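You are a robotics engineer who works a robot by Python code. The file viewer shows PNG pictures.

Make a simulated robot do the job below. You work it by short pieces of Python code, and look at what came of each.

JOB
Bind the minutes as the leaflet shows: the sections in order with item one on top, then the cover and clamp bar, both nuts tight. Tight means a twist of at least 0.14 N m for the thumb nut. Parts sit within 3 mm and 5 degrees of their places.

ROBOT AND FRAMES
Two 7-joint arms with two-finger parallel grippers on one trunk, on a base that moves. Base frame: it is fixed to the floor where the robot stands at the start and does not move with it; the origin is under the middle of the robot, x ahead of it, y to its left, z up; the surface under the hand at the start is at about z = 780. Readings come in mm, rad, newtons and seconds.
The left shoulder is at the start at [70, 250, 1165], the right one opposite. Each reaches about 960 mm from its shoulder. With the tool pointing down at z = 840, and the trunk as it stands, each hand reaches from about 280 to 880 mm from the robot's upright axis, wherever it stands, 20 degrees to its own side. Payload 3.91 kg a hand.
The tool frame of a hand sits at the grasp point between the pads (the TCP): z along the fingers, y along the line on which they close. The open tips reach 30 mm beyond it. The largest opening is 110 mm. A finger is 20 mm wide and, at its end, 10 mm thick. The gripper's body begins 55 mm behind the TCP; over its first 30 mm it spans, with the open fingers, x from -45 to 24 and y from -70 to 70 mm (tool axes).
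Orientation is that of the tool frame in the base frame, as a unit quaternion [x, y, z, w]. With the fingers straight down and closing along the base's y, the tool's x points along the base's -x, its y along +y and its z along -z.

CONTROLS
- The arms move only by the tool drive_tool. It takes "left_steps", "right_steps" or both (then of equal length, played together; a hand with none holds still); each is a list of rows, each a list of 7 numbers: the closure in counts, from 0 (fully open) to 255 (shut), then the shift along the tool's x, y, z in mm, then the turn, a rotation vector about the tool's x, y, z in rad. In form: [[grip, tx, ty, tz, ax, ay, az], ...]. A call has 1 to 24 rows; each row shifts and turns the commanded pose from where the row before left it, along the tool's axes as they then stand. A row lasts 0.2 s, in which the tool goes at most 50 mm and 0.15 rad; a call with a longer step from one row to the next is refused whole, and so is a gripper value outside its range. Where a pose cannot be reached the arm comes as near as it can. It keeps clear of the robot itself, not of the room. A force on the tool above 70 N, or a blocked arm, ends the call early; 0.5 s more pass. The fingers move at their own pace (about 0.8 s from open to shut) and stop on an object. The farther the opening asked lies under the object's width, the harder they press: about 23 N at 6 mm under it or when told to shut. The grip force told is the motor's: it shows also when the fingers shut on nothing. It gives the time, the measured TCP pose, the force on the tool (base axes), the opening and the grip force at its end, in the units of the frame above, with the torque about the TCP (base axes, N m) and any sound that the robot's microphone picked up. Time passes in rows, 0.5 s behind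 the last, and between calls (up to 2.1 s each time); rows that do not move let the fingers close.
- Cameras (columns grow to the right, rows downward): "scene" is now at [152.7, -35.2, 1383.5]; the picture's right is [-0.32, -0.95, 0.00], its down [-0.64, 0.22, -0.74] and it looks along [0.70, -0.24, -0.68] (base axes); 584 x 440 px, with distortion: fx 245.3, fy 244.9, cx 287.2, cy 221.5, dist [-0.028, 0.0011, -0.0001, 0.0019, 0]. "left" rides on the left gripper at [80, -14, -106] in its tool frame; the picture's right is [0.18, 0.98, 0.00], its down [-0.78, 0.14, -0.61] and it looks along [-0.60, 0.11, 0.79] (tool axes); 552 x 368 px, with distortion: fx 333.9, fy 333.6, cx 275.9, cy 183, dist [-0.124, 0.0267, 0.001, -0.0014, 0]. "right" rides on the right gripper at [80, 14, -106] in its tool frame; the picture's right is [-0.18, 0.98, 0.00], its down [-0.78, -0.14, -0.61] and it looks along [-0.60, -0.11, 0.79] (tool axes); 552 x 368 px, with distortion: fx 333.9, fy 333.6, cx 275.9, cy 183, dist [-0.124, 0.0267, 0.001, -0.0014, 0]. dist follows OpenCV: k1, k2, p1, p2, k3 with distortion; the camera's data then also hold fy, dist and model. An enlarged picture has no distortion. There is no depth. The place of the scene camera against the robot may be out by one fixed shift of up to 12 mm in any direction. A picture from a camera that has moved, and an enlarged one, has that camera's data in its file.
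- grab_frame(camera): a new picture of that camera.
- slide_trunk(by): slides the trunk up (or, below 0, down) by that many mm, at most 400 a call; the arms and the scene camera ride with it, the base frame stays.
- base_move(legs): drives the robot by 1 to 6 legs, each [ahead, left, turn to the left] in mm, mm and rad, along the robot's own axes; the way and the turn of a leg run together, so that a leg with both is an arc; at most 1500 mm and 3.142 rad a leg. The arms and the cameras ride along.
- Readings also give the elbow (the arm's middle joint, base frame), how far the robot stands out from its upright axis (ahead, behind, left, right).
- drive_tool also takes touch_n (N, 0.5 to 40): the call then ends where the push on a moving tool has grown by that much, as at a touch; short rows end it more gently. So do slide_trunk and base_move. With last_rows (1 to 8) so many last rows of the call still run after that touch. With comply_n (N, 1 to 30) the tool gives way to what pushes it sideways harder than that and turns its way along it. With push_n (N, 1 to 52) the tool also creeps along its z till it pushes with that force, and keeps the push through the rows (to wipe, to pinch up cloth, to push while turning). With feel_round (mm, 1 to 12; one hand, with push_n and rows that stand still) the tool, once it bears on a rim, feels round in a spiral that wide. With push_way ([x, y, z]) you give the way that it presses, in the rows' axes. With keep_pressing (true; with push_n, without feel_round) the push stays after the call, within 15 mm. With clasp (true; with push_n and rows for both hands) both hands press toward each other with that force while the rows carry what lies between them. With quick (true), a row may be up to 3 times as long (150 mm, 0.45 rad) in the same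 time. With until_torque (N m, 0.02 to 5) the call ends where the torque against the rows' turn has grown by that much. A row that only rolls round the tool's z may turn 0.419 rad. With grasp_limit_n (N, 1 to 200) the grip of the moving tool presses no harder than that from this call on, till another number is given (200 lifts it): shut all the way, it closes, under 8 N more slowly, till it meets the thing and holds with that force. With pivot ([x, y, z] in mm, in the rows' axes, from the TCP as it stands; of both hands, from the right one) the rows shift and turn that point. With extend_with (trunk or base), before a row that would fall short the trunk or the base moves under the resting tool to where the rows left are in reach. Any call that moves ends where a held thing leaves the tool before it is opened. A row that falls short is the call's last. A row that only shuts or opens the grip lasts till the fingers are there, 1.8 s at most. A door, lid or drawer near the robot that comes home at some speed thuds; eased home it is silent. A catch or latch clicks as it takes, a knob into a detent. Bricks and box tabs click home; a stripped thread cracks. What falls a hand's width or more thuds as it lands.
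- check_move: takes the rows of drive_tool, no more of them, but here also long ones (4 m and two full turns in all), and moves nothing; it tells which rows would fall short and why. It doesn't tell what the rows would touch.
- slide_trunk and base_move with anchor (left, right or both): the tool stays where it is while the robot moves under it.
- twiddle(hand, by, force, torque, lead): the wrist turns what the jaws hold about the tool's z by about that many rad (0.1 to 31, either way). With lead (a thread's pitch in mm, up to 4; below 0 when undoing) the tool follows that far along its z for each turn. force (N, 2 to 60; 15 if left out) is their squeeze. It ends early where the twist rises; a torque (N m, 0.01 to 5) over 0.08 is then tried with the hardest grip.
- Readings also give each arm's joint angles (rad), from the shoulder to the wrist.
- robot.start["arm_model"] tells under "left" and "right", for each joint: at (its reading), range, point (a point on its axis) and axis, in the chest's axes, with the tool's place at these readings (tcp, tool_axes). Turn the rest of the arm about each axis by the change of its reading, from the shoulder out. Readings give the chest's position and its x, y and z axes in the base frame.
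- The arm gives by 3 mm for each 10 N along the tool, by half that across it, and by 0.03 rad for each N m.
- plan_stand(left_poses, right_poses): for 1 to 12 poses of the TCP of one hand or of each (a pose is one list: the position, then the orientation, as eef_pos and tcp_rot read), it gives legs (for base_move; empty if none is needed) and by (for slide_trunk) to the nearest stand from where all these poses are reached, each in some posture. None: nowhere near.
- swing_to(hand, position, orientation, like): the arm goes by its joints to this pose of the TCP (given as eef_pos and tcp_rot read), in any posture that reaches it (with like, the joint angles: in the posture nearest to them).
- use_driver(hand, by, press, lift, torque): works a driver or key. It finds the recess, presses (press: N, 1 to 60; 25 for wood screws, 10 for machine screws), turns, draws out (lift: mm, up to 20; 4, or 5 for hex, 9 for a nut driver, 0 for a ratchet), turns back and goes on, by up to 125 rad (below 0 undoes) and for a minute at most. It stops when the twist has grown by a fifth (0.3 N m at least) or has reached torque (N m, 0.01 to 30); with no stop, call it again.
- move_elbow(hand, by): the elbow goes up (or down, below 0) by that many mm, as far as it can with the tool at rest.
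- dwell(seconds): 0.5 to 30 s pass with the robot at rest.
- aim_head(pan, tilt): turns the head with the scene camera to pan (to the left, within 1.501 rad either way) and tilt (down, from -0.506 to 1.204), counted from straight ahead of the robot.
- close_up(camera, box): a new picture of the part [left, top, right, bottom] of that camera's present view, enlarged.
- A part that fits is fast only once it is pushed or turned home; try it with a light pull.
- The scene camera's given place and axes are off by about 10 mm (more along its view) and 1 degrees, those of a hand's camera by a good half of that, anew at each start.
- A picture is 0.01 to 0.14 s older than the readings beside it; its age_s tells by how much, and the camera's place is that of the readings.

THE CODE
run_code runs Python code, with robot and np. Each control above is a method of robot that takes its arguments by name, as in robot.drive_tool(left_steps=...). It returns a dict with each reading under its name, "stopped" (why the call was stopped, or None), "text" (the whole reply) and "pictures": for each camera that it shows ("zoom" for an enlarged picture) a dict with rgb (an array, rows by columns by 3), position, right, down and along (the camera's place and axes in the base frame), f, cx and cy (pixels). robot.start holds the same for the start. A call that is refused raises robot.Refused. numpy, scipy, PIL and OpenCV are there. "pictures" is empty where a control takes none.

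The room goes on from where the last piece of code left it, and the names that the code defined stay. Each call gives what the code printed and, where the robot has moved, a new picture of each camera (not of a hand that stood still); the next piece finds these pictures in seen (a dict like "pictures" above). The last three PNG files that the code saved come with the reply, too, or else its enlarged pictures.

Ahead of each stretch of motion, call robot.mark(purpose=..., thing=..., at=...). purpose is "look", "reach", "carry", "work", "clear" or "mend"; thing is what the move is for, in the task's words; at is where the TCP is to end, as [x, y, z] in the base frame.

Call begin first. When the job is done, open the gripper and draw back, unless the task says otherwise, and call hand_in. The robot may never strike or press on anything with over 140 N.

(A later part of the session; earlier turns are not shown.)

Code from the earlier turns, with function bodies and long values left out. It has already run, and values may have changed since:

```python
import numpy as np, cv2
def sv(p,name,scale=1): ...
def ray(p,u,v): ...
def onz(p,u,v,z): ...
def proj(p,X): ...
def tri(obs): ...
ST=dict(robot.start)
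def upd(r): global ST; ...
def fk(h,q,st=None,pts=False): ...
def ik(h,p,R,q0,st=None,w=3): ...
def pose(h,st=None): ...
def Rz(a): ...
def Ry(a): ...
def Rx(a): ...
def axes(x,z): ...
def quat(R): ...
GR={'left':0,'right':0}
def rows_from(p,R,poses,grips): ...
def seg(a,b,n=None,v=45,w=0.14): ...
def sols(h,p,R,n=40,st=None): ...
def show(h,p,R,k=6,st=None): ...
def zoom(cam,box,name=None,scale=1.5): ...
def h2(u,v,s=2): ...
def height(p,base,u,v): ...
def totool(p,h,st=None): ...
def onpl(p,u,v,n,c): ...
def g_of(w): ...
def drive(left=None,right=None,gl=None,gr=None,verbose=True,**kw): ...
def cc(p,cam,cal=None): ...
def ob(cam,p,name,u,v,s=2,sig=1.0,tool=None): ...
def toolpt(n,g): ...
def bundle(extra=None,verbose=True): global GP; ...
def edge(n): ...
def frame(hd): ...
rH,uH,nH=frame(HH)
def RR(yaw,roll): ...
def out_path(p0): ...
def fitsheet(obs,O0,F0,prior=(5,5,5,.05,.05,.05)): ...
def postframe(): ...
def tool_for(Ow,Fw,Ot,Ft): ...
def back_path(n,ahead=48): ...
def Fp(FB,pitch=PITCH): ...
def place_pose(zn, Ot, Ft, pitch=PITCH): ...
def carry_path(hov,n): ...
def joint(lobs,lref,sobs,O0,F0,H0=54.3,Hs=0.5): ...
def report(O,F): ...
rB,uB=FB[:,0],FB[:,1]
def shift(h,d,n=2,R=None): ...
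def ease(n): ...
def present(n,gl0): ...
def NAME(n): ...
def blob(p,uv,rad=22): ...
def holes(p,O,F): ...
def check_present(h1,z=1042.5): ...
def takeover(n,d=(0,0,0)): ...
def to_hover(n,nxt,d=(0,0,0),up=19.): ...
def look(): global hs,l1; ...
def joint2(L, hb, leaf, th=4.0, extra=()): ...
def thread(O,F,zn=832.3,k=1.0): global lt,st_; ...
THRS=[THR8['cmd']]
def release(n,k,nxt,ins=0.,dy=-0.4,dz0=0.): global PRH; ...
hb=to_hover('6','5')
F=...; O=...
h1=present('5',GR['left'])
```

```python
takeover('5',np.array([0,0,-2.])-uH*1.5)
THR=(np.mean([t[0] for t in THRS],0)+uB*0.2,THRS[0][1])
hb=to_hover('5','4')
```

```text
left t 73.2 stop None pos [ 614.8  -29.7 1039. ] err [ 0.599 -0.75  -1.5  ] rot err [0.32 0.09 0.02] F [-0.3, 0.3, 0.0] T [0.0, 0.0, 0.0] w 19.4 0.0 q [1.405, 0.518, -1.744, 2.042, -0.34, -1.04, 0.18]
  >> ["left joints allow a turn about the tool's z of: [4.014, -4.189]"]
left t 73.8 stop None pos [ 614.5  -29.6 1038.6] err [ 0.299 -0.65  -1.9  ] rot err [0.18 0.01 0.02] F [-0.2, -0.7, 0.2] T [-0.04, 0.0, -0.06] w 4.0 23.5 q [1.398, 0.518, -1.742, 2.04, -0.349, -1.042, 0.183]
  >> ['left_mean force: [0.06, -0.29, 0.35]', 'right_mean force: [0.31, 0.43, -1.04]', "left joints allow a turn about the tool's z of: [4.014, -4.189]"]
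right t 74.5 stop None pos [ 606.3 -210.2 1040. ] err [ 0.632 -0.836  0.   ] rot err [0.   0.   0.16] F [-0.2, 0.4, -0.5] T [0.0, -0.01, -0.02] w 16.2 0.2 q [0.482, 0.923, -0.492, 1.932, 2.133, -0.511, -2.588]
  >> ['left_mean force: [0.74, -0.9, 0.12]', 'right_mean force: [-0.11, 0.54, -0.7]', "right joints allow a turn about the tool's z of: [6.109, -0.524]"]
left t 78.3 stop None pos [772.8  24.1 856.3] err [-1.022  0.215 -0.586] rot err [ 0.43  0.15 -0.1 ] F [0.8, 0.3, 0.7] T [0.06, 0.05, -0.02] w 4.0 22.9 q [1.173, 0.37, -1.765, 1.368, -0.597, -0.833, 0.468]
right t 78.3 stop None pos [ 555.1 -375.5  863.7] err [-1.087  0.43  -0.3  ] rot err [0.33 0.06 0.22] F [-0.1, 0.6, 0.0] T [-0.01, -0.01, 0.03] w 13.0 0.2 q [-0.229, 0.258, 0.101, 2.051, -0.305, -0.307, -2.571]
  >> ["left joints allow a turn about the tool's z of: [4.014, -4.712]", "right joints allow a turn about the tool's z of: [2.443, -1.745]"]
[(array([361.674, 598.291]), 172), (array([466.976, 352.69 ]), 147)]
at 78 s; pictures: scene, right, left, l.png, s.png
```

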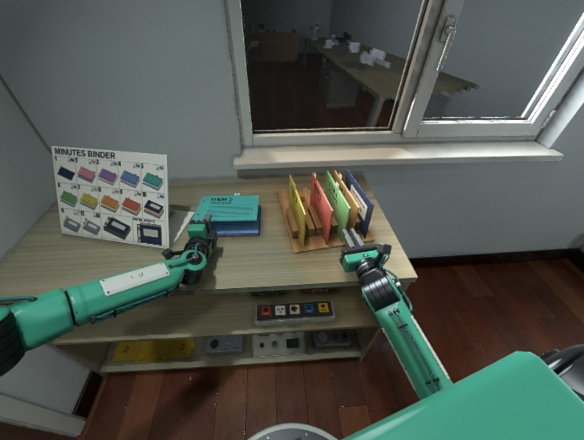

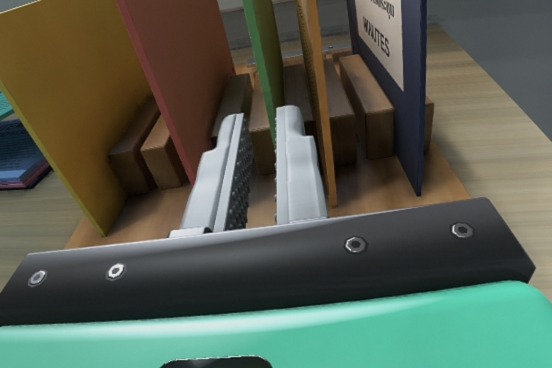

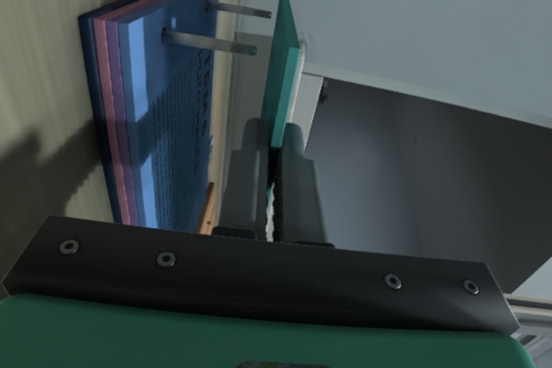

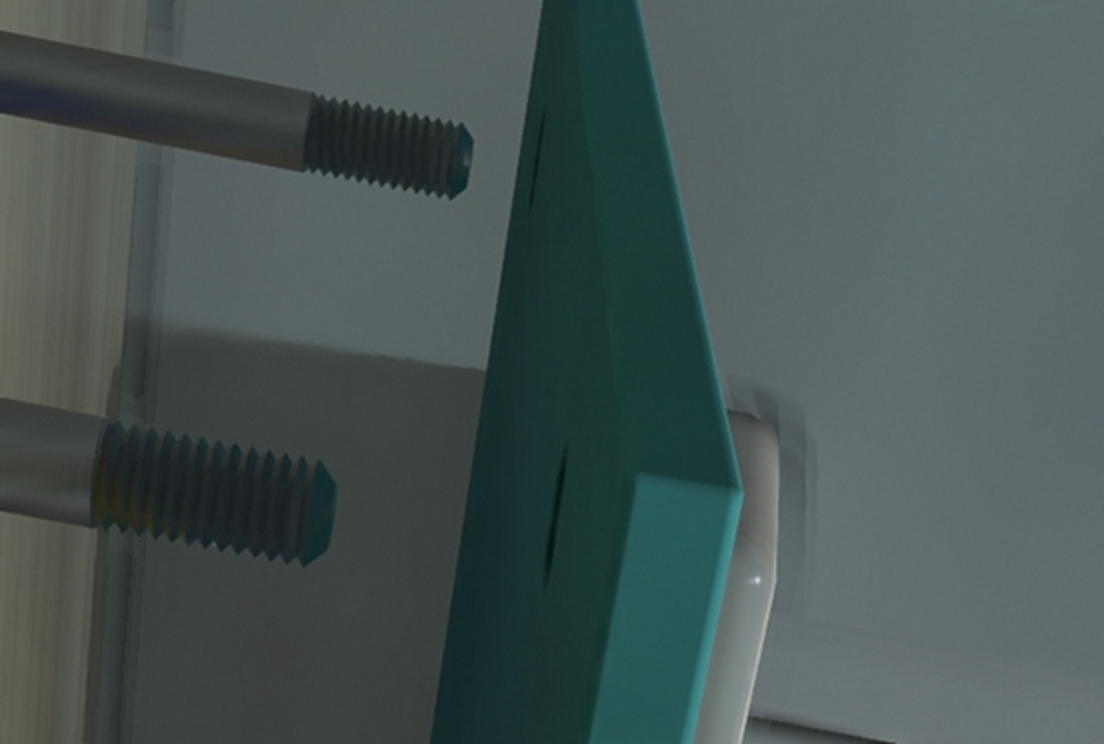

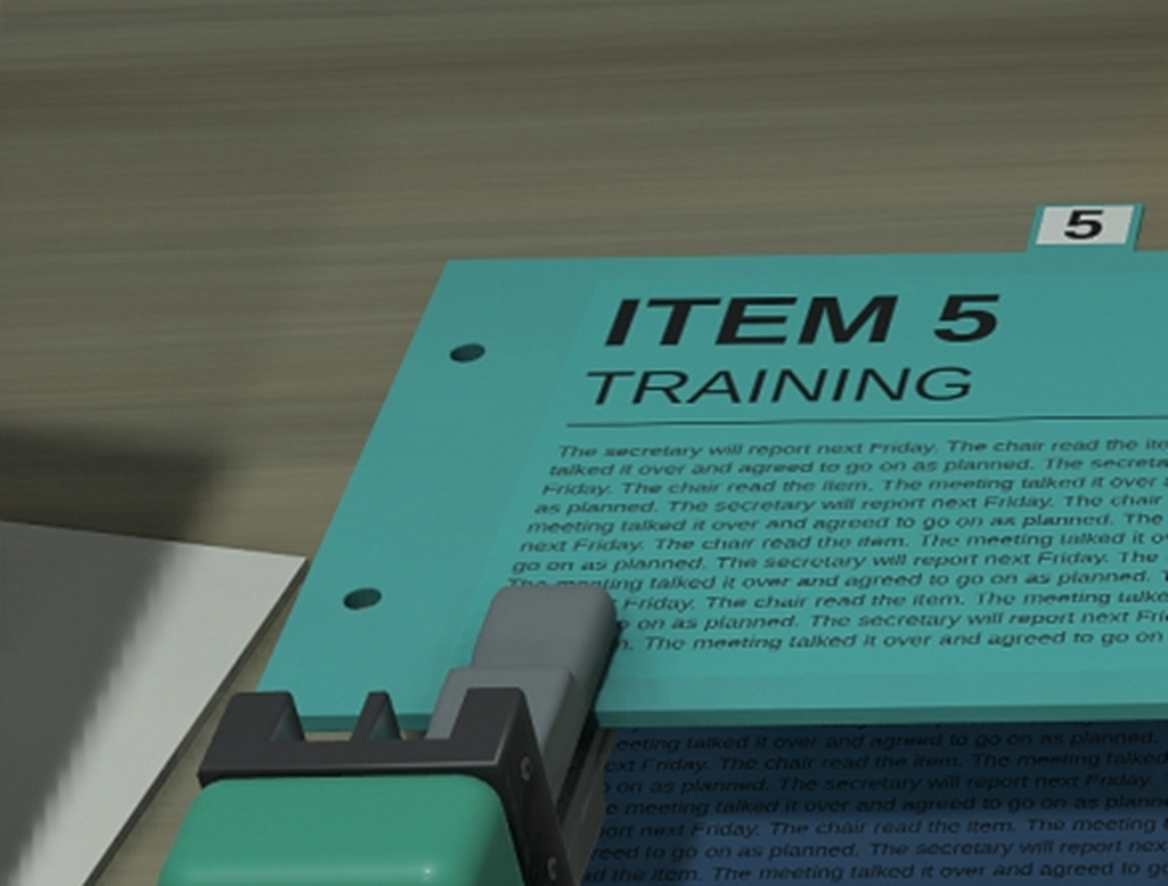

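```python
hb[0]=(np.array(h2(362.3,599)),0)
O,F=joint2({'pnt':(331,517),'pft':(469,163),'pns':(96,471),'pfs':(306,131),'hnb':(556,517),'hfb':(537,162),'NL':(744,493),'NLb':(637,474)},hb,(305,557))
r=thread(O-uB*0.35,F,zn=832)
```

```text
leaf shift [-0.222  0.263] res [ 0.6 -0.9 -0.2  0.5  0.5 -0.6 -0.   0.3 -0.1  2.7 -0.3 -1.2  0.3 -0.4 -0.9 -0.9 -1.8 -1.2  0.5 -0.2]
near hole off (r,u,z) [ -1.78   -0.63  851.356]  far [ -1.245  -0.849 845.457] rot [-4.226  0.781 -0.412]
shift [1.513 1.09  0.   ] yaw 0.38384774288240847 down 19.356255068450537
left t 80.5 stop None pos [774.3  21.5 834.6] err [-0.208 -0.016 -2.93 ] rot err [-0.02  0.1   0.  ] F [-1.4, 0.7, 0.5] T [0.08, 0.07, 0.04] w 4.0 23.4 q [1.136, 0.344, -1.756, 1.318, -0.637, -0.833, 0.497]
  >> ["left joints allow a turn about the tool's z of: [4.014, -4.538]"]
at 81 s; pictures: scene, left, l.png, s.png
```

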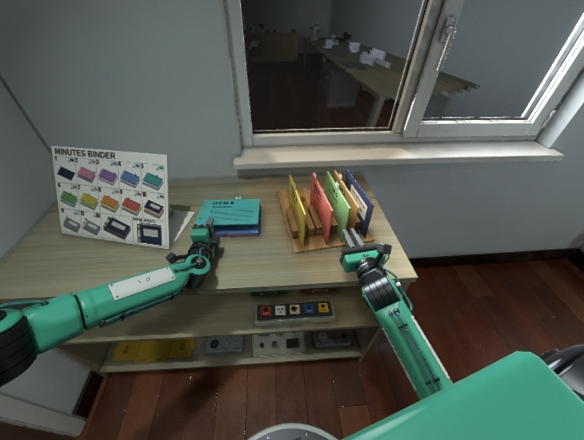

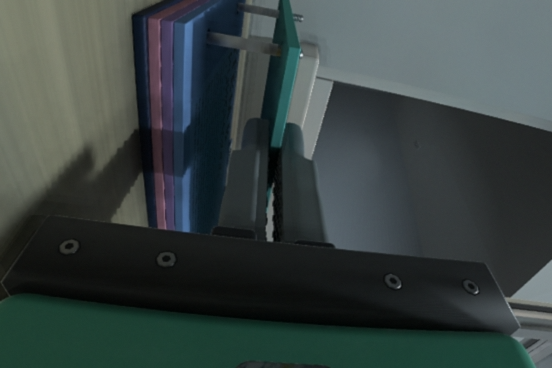

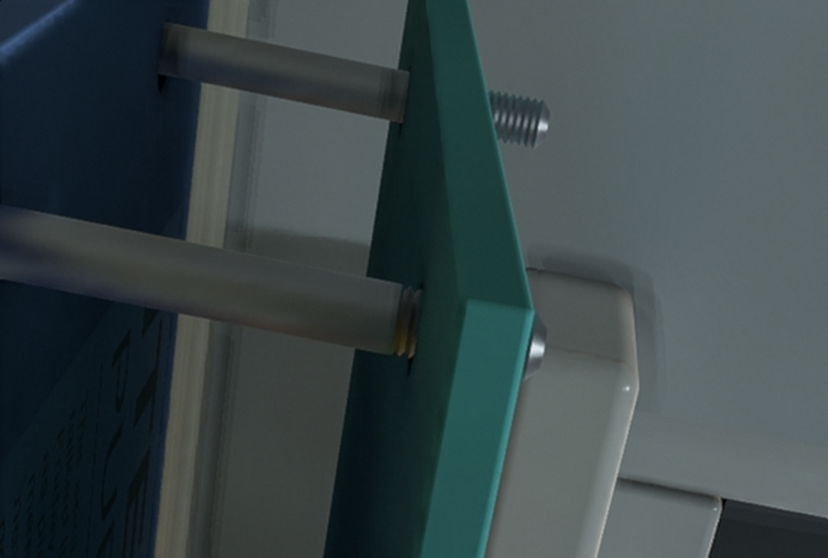

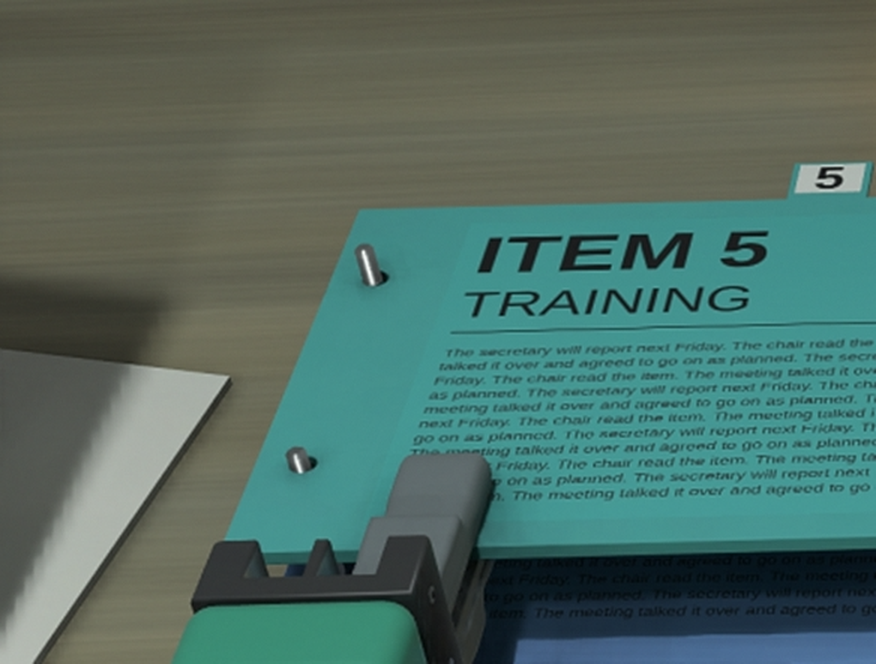

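```python
release('5',3,'4',ins=0,dy=-0.8)
h1=present('4',GR['left']); o=check_present(h1)
```

```text
left t 83.6 stop None pos [734.5  34.9 838.8] err [ 0.046  0.748 -1.73 ] rot err [0.03 0.03 0.07] F [0.9, 0.0, 0.3] T [0.01, 0.01, 0.01] w 43.5 0.0 q [1.126, 0.421, -1.772, 1.48, -0.628, -0.918, 0.454]
right t 83.6 stop None pos [ 603.5 -381.4  862.9] err [-0.22   2.011 -1.1  ] rot err [0.25 0.06 0.3 ] F [-0.1, 0.9, 0.1] T [0.03, -0.02, 0.0] w 13.0 0.2 q [-0.106, 0.29, 0.066, 1.941, -0.302, -0.321, -2.553]
  >> ["left joints allow a turn about the tool's z of: [4.014, -4.712]", "right joints allow a turn about the tool's z of: [2.443, -1.745]"]
right t 84.2 stop None pos [ 602.4 -381.6  863.3] err [-1.32   1.811 -0.7  ] rot err [0.17 0.15 0.05] F [0.0, -1.9, -0.8] T [-0.04, 0.03, -0.09] w 4.3 23.2 q [-0.105, 0.29, 0.068, 1.941, -0.302, -0.323, -2.555]
  >> ['left_mean force: [0.25, -0.03, 0.55]', 'right_mean force: [0.18, -0.95, 0.4]', "right joints allow a turn about the tool's z of: [2.443, -1.745]"]
left t 89.3 stop None pos [ 567.8   -1.9 1040.3] err [-0.069  0.3   -2.2  ] rot err [ 0.26 -0.13  0.02] F [0.1, 0.2, 0.0] T [0.02, 0.0, -0.01] w 19.4 0.0 q [1.368, 0.604, -1.745, 2.203, -0.375, -1.117, 0.141]
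right t 89.3 stop None pos [ 604.9 -210.  1040.8] err [-0.768 -0.636  0.8  ] rot err [0.22 0.19 0.08] F [0.6, -0.6, -0.1] T [-0.09, 0.03, -0.02] w 4.1 23.2 q [0.367, 0.721, -0.239, 1.934, 1.857, -0.723, -2.421]
  >> ["left joints allow a turn about the tool's z of: [4.014, -4.538]", "right joints allow a turn about the tool's z of: [6.109, -0.524]"]
holes r,u,area [[-1.087  0.27  79.   ]
 [-0.78  79.693 64.   ]]
at 89 s; pictures: scene, right, left, l.png, h.png
```

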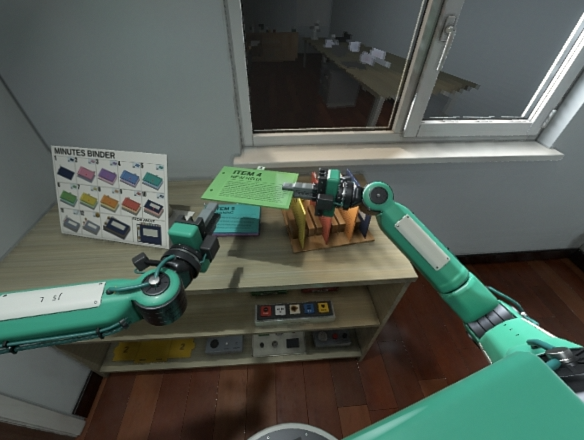

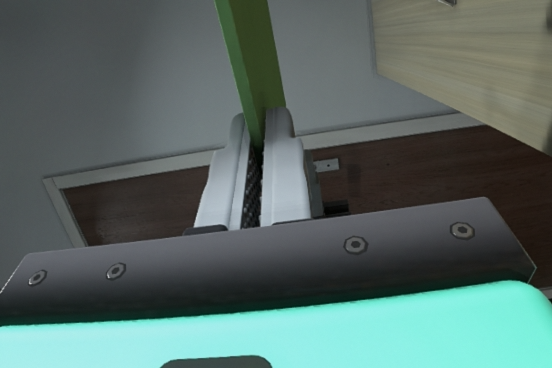

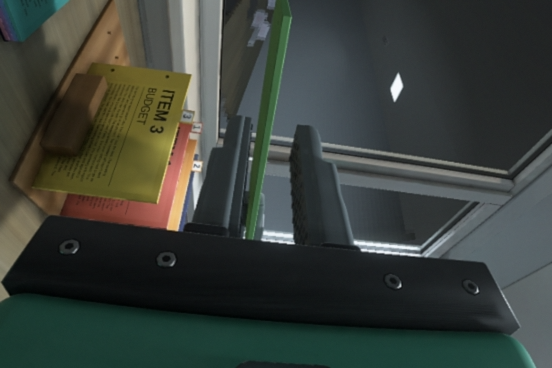

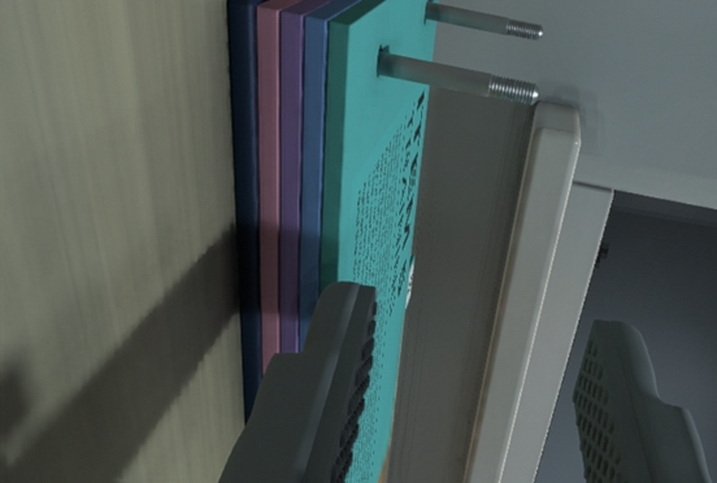

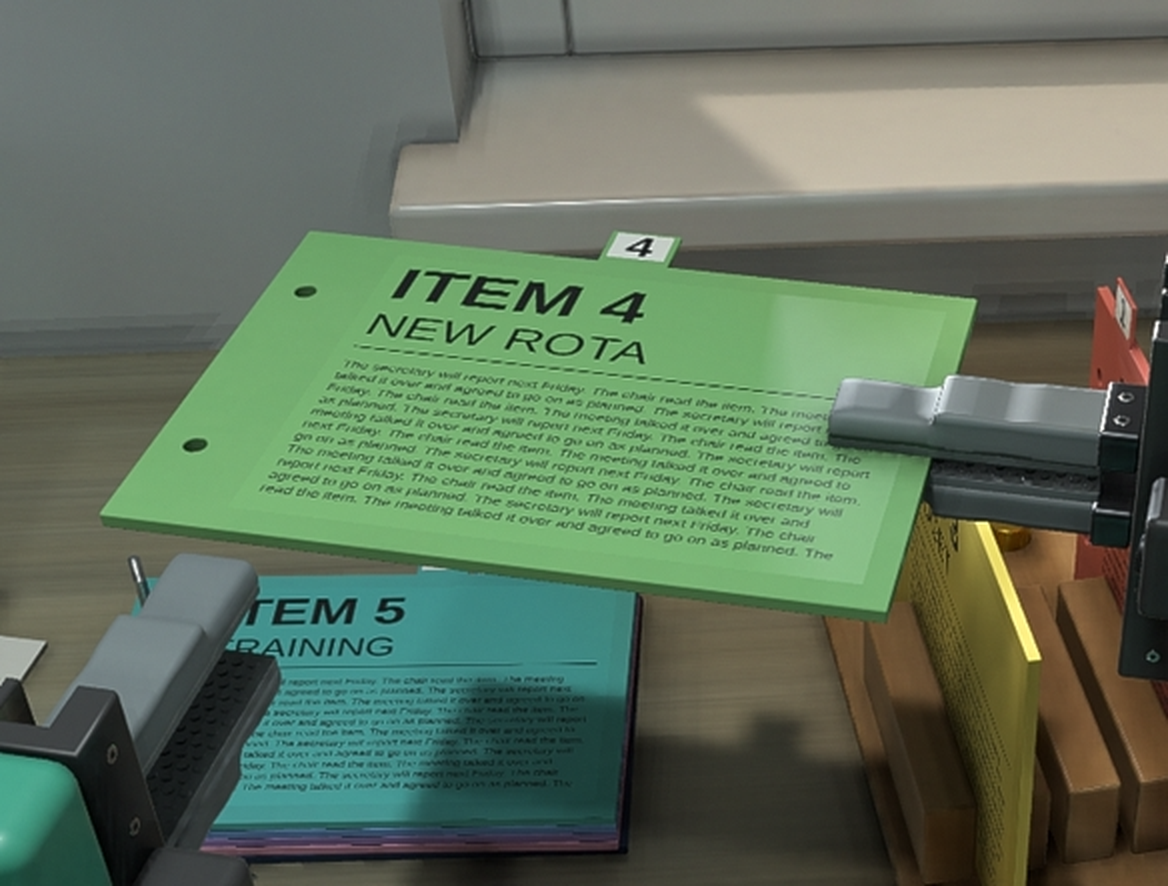

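```python
takeover('4',np.array([0,0,-0.5])-rH*0.7)
THR=(np.mean([t[0] for t in THRS],0),THRS[0][1])
hb=to_hover('4','3')
```

```text
left t 90.4 stop None pos [ 615.6  -29.3 1038. ] err [-0.25  -0.206 -4.   ] rot err [ 0.19 -0.17 -0.02] F [-0.3, 0.2, -0.8] T [-0.01, -0.01, 0.01] w 19.4 0.1 q [1.374, 0.517, -1.719, 2.035, -0.353, -1.035, 0.159]
  >> ["left joints allow a turn about the tool's z of: [4.014, -4.014]"]
left t 91.3 stop None pos [ 614.6  -29.5 1039.1] err [-1.25  -0.406 -2.9  ] rot err [ 0.03  0.11 -0.02] F [-0.1, 2.2, 0.5] T [-0.08, 0.03, -0.05] w 3.7 23.2 q [1.374, 0.52, -1.717, 2.037, -0.353, -1.031, 0.161]
  >> ['left_mean force: [0.0, 0.52, 1.1]', 'right_mean force: [0.12, -0.73, -1.6]', "left joints allow a turn about the tool's z of: [4.014, -4.014]"]
right t 92.0 stop None pos [ 604.4 -209.8 1040.9] err [-1.268 -0.436  0.9  ] rot err [ 0.06  0.23 -0.08] F [0.5, -0.3, -0.6] T [0.0, 0.01, -0.04] w 16.1 0.1 q [0.363, 0.723, -0.241, 1.937, 1.852, -0.721, -2.419]
  >> ['left_mean force: [0.03, 0.82, 0.2]', 'right_mean force: [-0.38, -0.52, -0.84]', "right joints allow a turn about the tool's z of: [6.109, -0.524]"]
left t 96.1 stop None pos [773.6  23.4 855.4] err [-0.251  0.062 -1.397] rot err [ 0.16 -0.04 -0.32] F [-0.2, -0.3, 0.4] T [0.08, 0.06, -0.03] w 3.7 23.3 q [1.159, 0.37, -1.744, 1.367, -0.606, -0.826, 0.461]
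right t 96.1 stop None pos [ 573.  -241.9  863.6] err [-2.078  0.458 -0.4  ] rot err [0.34 0.22 0.05] F [0.2, -0.6, -0.5] T [-0.02, 0.02, 0.03] w 13.3 0.1 q [-0.162, -0.031, -0.075, 2.046, -0.609, -0.368, -2.602]
  >> ["left joints allow a turn about the tool's z of: [4.014, -4.538]", "right joints allow a turn about the tool's z of: [0.698, -1.571]"]
[(array([370.822, 598.879]), 174), (array([476.097, 352.625]), 144)]
at 96 s; pictures: scene, right, left, l.png, s.png
```

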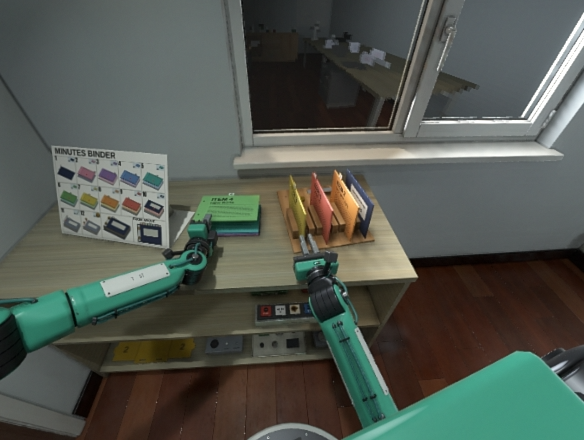

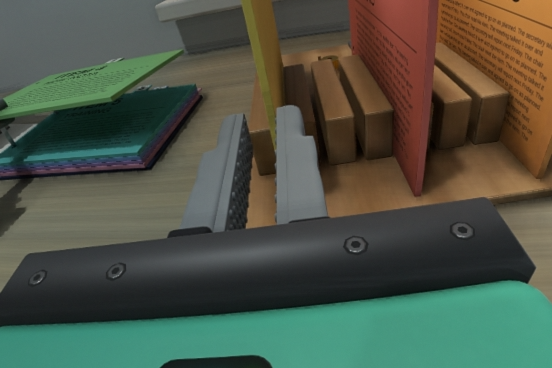

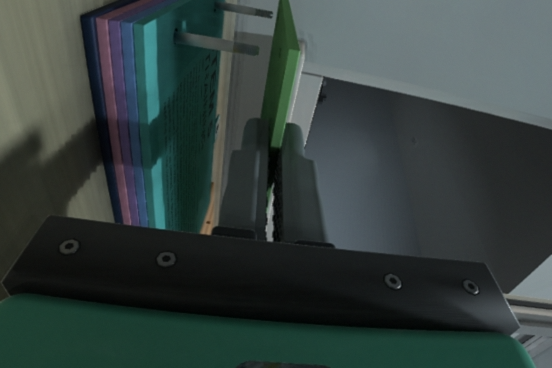

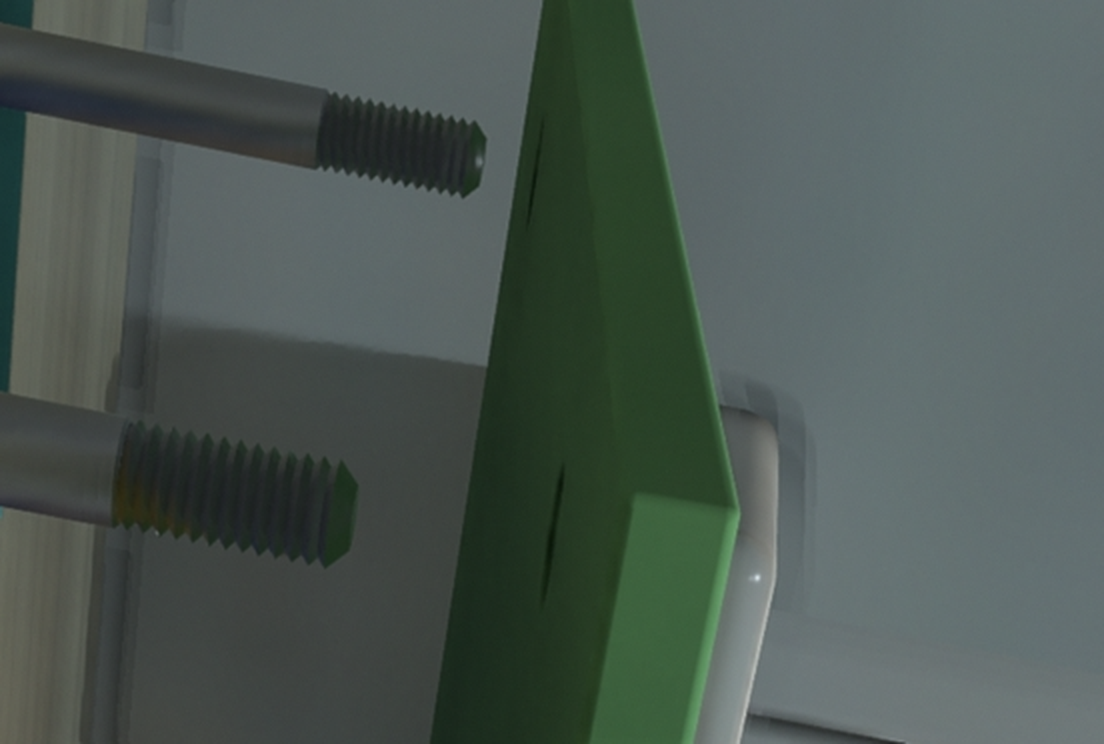

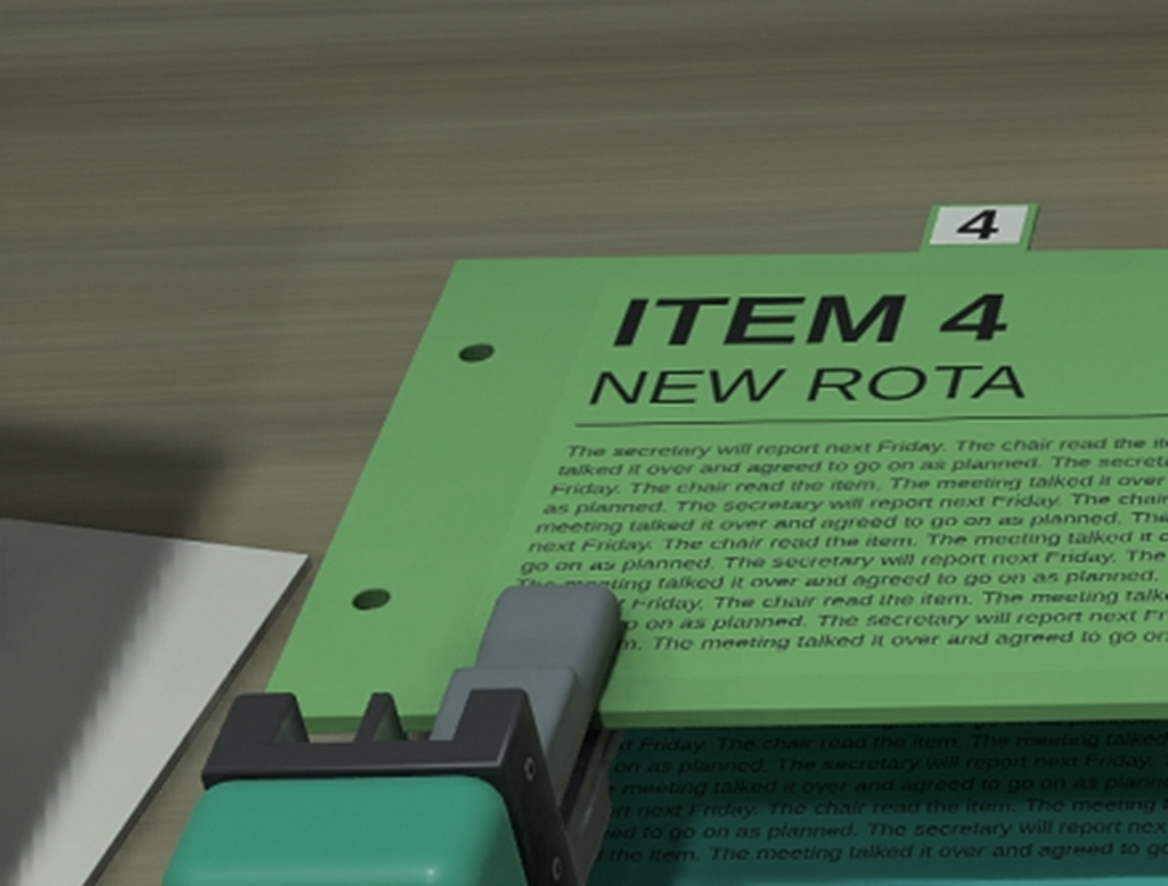

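```python
O,F=joint2({'pnt':(353,518),'pft':(483,161),'pns':(116,472),'pfs':(321,129),'hnb':(553,537),'hfb':(535,172),'NL':(741,513),'NLb':(633,494)},hb,(307,554))
r=thread(O-uB*0.15,F,zn=832)
print(ST['right_elbow'])
```

```text
leaf shift [-0.659  0.381] res [ 0.5 -0.3  0.3  0.7  0.5 -0.7 -0.7 -0.1  0.1  1.2 -0.2 -0.6  0.3  0.  -0.7 -0.5 -1.3 -0.8  0.4 -0. ]
near hole off (r,u,z) [ -0.913  -0.425 850.263]  far [ -0.243  -0.638 844.457] rot [-4.16   0.45  -0.496]
shift [0.578 0.681 0.   ] yaw 0.48056295617319855 down 18.262997096588492
left t 97.7 stop None pos [774.6  21.7 837.7] err [ 0.149 -0.131 -0.834] rot err [ 0.22  0.18 -0.21] F [0.7, 0.5, 0.3] T [0.08, 0.03, 0.01] w 3.7 23.0 q [1.129, 0.349, -1.738, 1.323, -0.637, -0.824, 0.482]
  >> ["left joints allow a turn about the tool's z of: [4.014, -4.538]"]
[24.1, -238.5, 772.4]
at 98 s; pictures: scene, left, l.png, s.png
```

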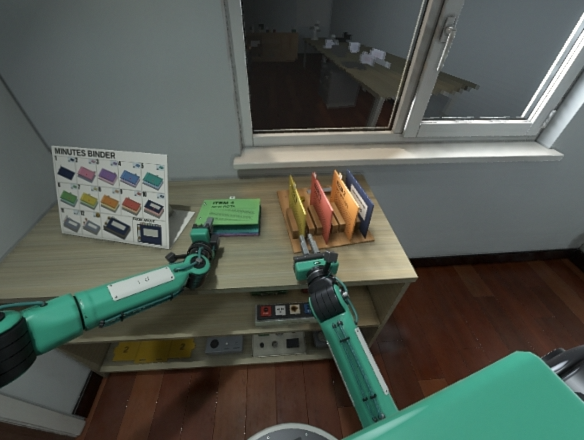

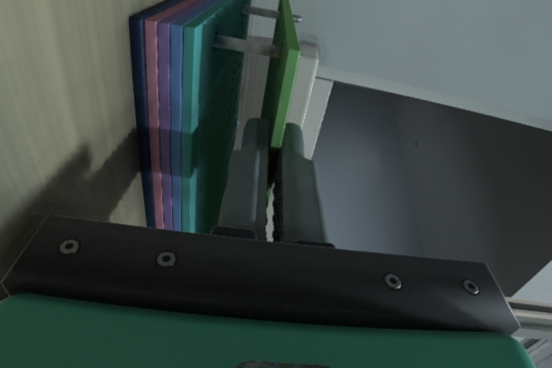

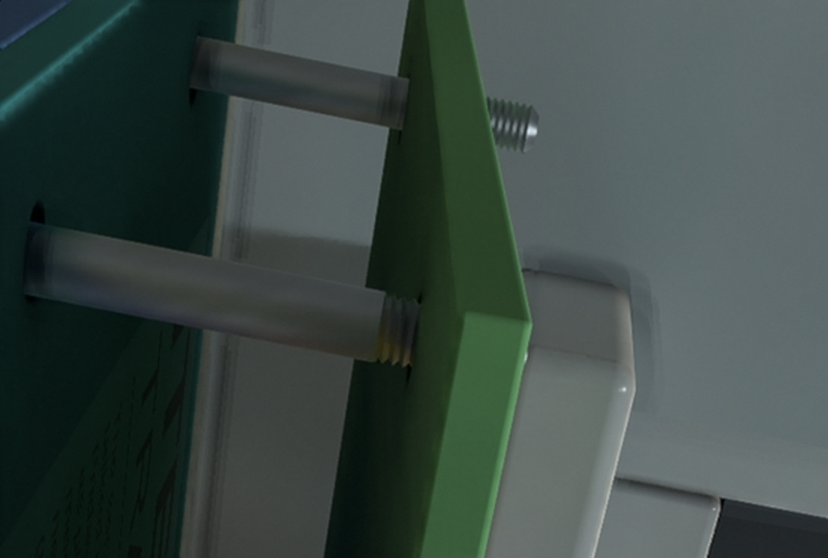

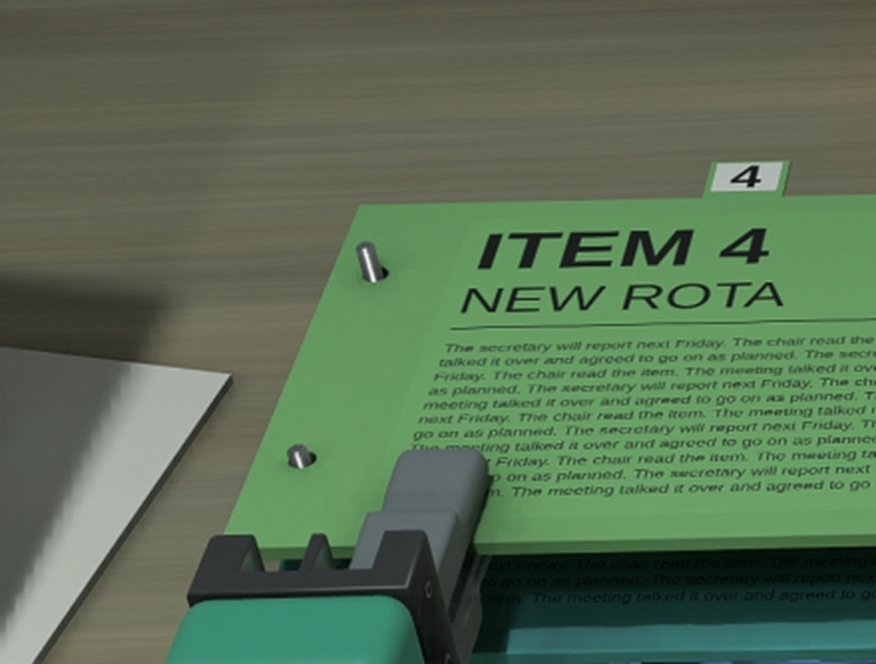

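```python
release('4',4,'3',ins=0,dy=-0.8)
h1=present('3',GR['left']); o=check_present(h1); print(ST['right_elbow'])
```

```text
left t 101.2 stop None pos [734.3  33.2 839.2] err [-0.097 -1.268 -2.334] rot err [ 0.09  0.09 -0.21] F [-0.2, 0.0, -0.6] T [0.01, 0.0, 0.01] w 36.6 0.0 q [1.115, 0.426, -1.751, 1.485, -0.632, -0.909, 0.436]
right t 101.2 stop None pos [ 621.8 -248.9  865. ] err [-0.811  0.938  1.   ] rot err [ 0.42  0.21 -0.03] F [-0.3, 0.2, -0.3] T [0.02, -0.03, 0.02] w 13.3 0.1 q [-0.038, 0.002, -0.073, 1.937, -0.588, -0.389, -2.583]
  >> ["left joints allow a turn about the tool's z of: [4.014, -4.712]", "right joints allow a turn about the tool's z of: [0.873, -2.269]"]
right t 101.7 stop None pos [ 621.7 -248.5  864.9] err [-0.911  1.338  0.9  ] rot err [ 0.35  0.3  -0.11] F [-0.4, -0.2, -0.2] T [-0.03, 0.0, -0.05] w 3.8 22.8 q [-0.038, 0.0, -0.073, 1.937, -0.59, -0.391, -2.583]
  >> ['left_mean force: [0.02, -0.3, 0.03]', 'right_mean force: [-0.68, -0.17, 0.23]', "right joints allow a turn about the tool's z of: [0.873, -2.269]"]
left t 106.8 stop None pos [ 567.7   -2.8 1039.8] err [-0.169 -0.6   -2.7  ] rot err [-0.01  0.18  0.27] F [-0.4, 0.0, 0.4] T [0.0, 0.01, 0.02] w 20.6 0.0 q [1.337, 0.604, -1.716, 2.197, -0.375, -1.11, 0.119]
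right t 106.8 stop None pos [ 603.7 -209.2 1040.3] err [-1.968  0.164  0.3  ] rot err [0.4  0.23 0.  ] F [0.0, 0.9, -1.1] T [-0.09, 0.06, -0.01] w 3.8 23.0 q [0.335, 0.609, -0.131, 1.934, 1.754, -0.843, -2.382]
  >> ["left joints allow a turn about the tool's z of: [4.014, -4.363]", "right joints allow a turn about the tool's z of: [6.109, -0.524]"]
holes r,u,area [[-0.107  0.628 82.   ]
 [ 0.695 79.959 63.   ]]
[197.2, -477.5, 864.8]
at 107 s; pictures: scene, right, left, l.png, h.png
```

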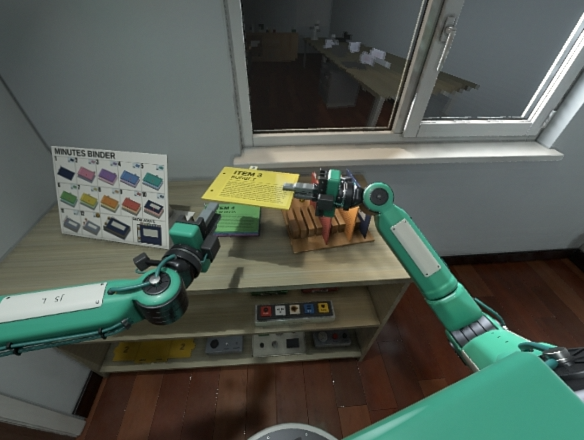

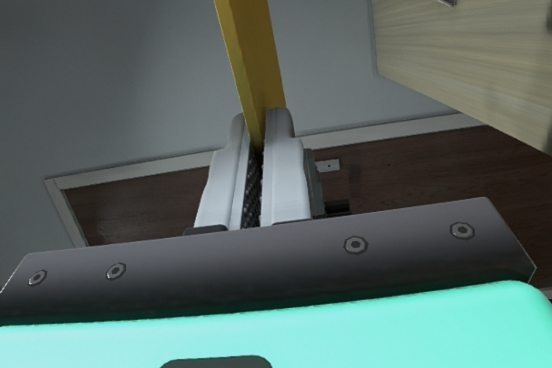

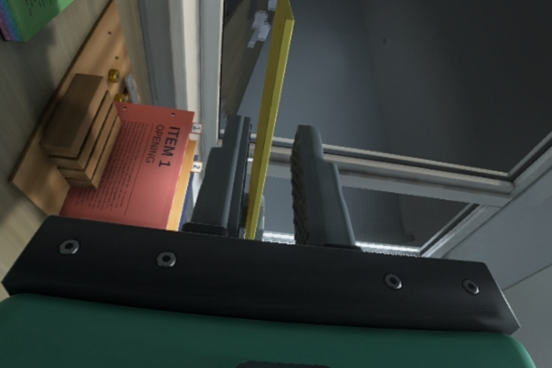

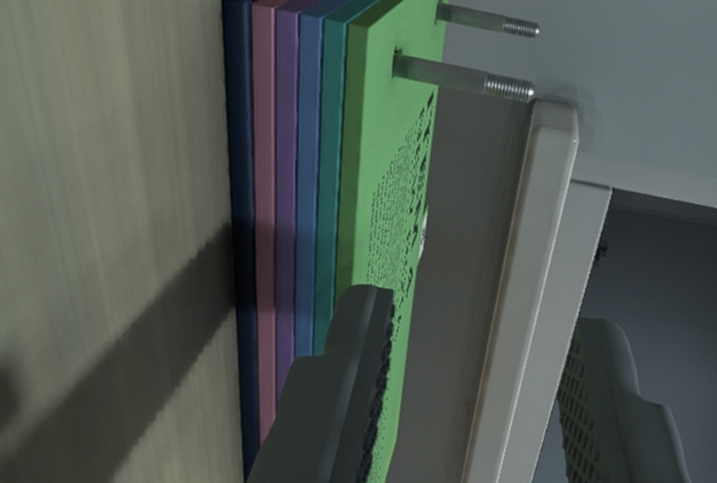

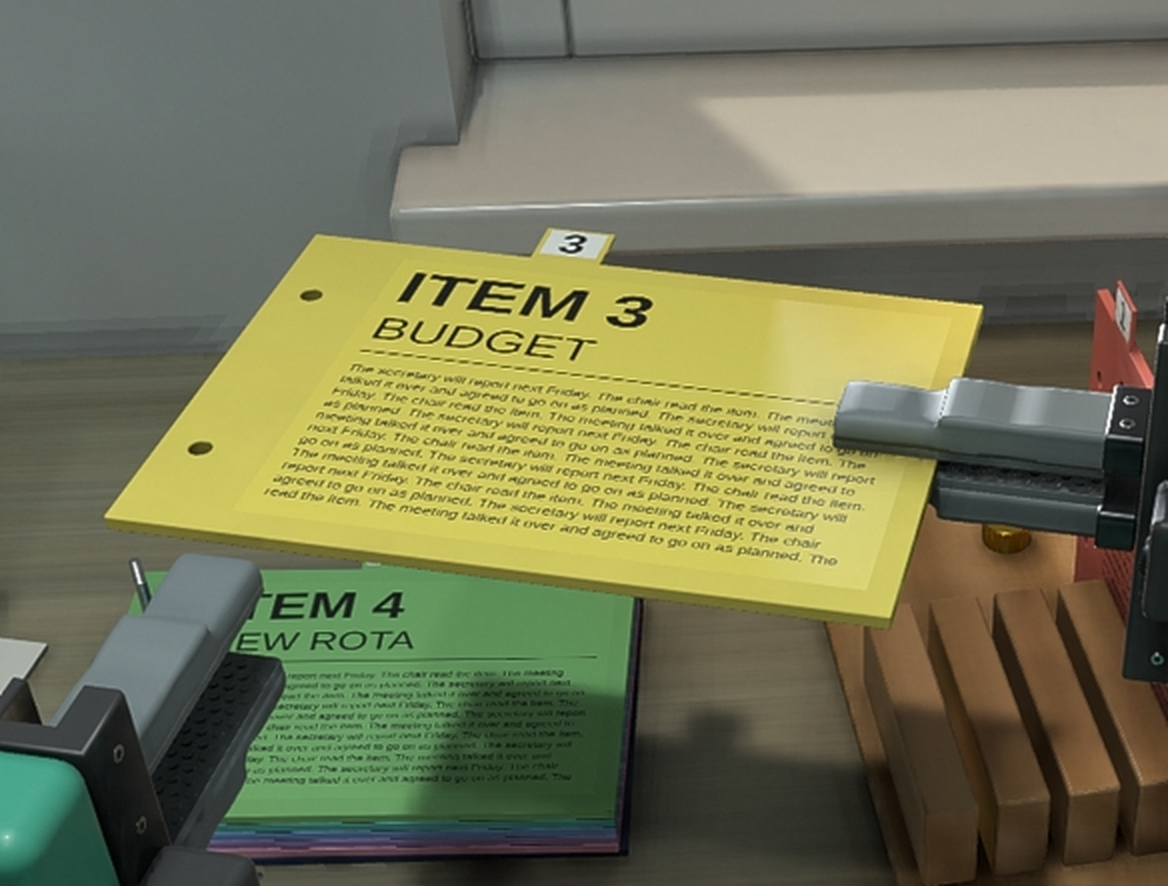

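```python
nl1=zoom('left',[70,40,170,125],'n.png',1.5)
takeover('3',np.array([0,0,0.])+rH*0.2)
THR=(np.mean([t[0] for t in THRS],0),THRS[0][1])
hb=to_hover('3','2')
```

```text
left t 107.9 stop None pos [ 614.8  -29.5 1042.3] err [-0.6    0.373 -0.2  ] rot err [-0.01  0.18  0.27] F [0.4, 1.0, -0.5] T [0.0, 0.0, 0.05] w 20.6 0.1 q [1.346, 0.52, -1.689, 2.037, -0.351, -1.028, 0.134]
  >> ["left joints allow a turn about the tool's z of: [4.014, -4.014]"]
left t 108.4 stop None pos [ 615.   -29.6 1042.2] err [-0.4    0.273 -0.3  ] rot err [ 0.09  0.33 -0.38] F [1.0, -0.2, 1.1] T [0.06, 0.01, 0.03] w 4.1 22.9 q [1.347, 0.524, -1.689, 2.037, -0.349, -1.016, 0.134]
  >> ['left_mean force: [-0.04, -0.15, 0.06]', 'right_mean force: [-0.25, 0.22, -0.9]', "left joints allow a turn about the tool's z of: [4.014, -4.014]"]
right t 109.5 stop None pos [ 603.9 -209.3 1040.1] err [-1.768  0.064  0.1  ] rot err [0.36 0.07 0.  ] F [-0.1, -0.2, -0.6] T [-0.03, -0.01, 0.01] w 15.9 0.1 q [0.326, 0.602, -0.127, 1.93, 1.759, -0.843, -2.403]
  >> ['left_mean force: [0.24, 0.02, 0.08]', 'right_mean force: [-0.13, -0.11, -0.04]', "right joints allow a turn about the tool's z of: [6.109, -0.524]"]
left t 114.0 stop None pos [774.4  22.  856.7] err [ 0.429 -1.037 -0.245] rot err [ 0.2  -0.22 -0.14] F [0.3, -0.2, 0.0] T [0.06, 0.1, 0.03] w 3.9 23.4 q [1.133, 0.374, -1.691, 1.372, -0.614, -0.81, 0.417]
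right t 114.0 stop None pos [ 552.  -401.3  863.7] err [-0.34   1.332 -0.3  ] rot err [ 0.43  0.38 -0.03] F [-0.4, 0.0, -0.3] T [0.03, 0.02, 0.02] w 13.0 0.1 q [-0.241, 0.304, 0.147, 2.049, -0.202, -0.3, -2.615]
  >> ["left joints allow a turn about the tool's z of: [4.014, -4.538]", "right joints allow a turn about the tool's z of: [2.618, -1.745]"]
[(array([374.523, 578.155]), 174), (array([478.597, 331.066]), 145)]
at 114 s; pictures: scene, right, left, n.png, l.png, s.png
```

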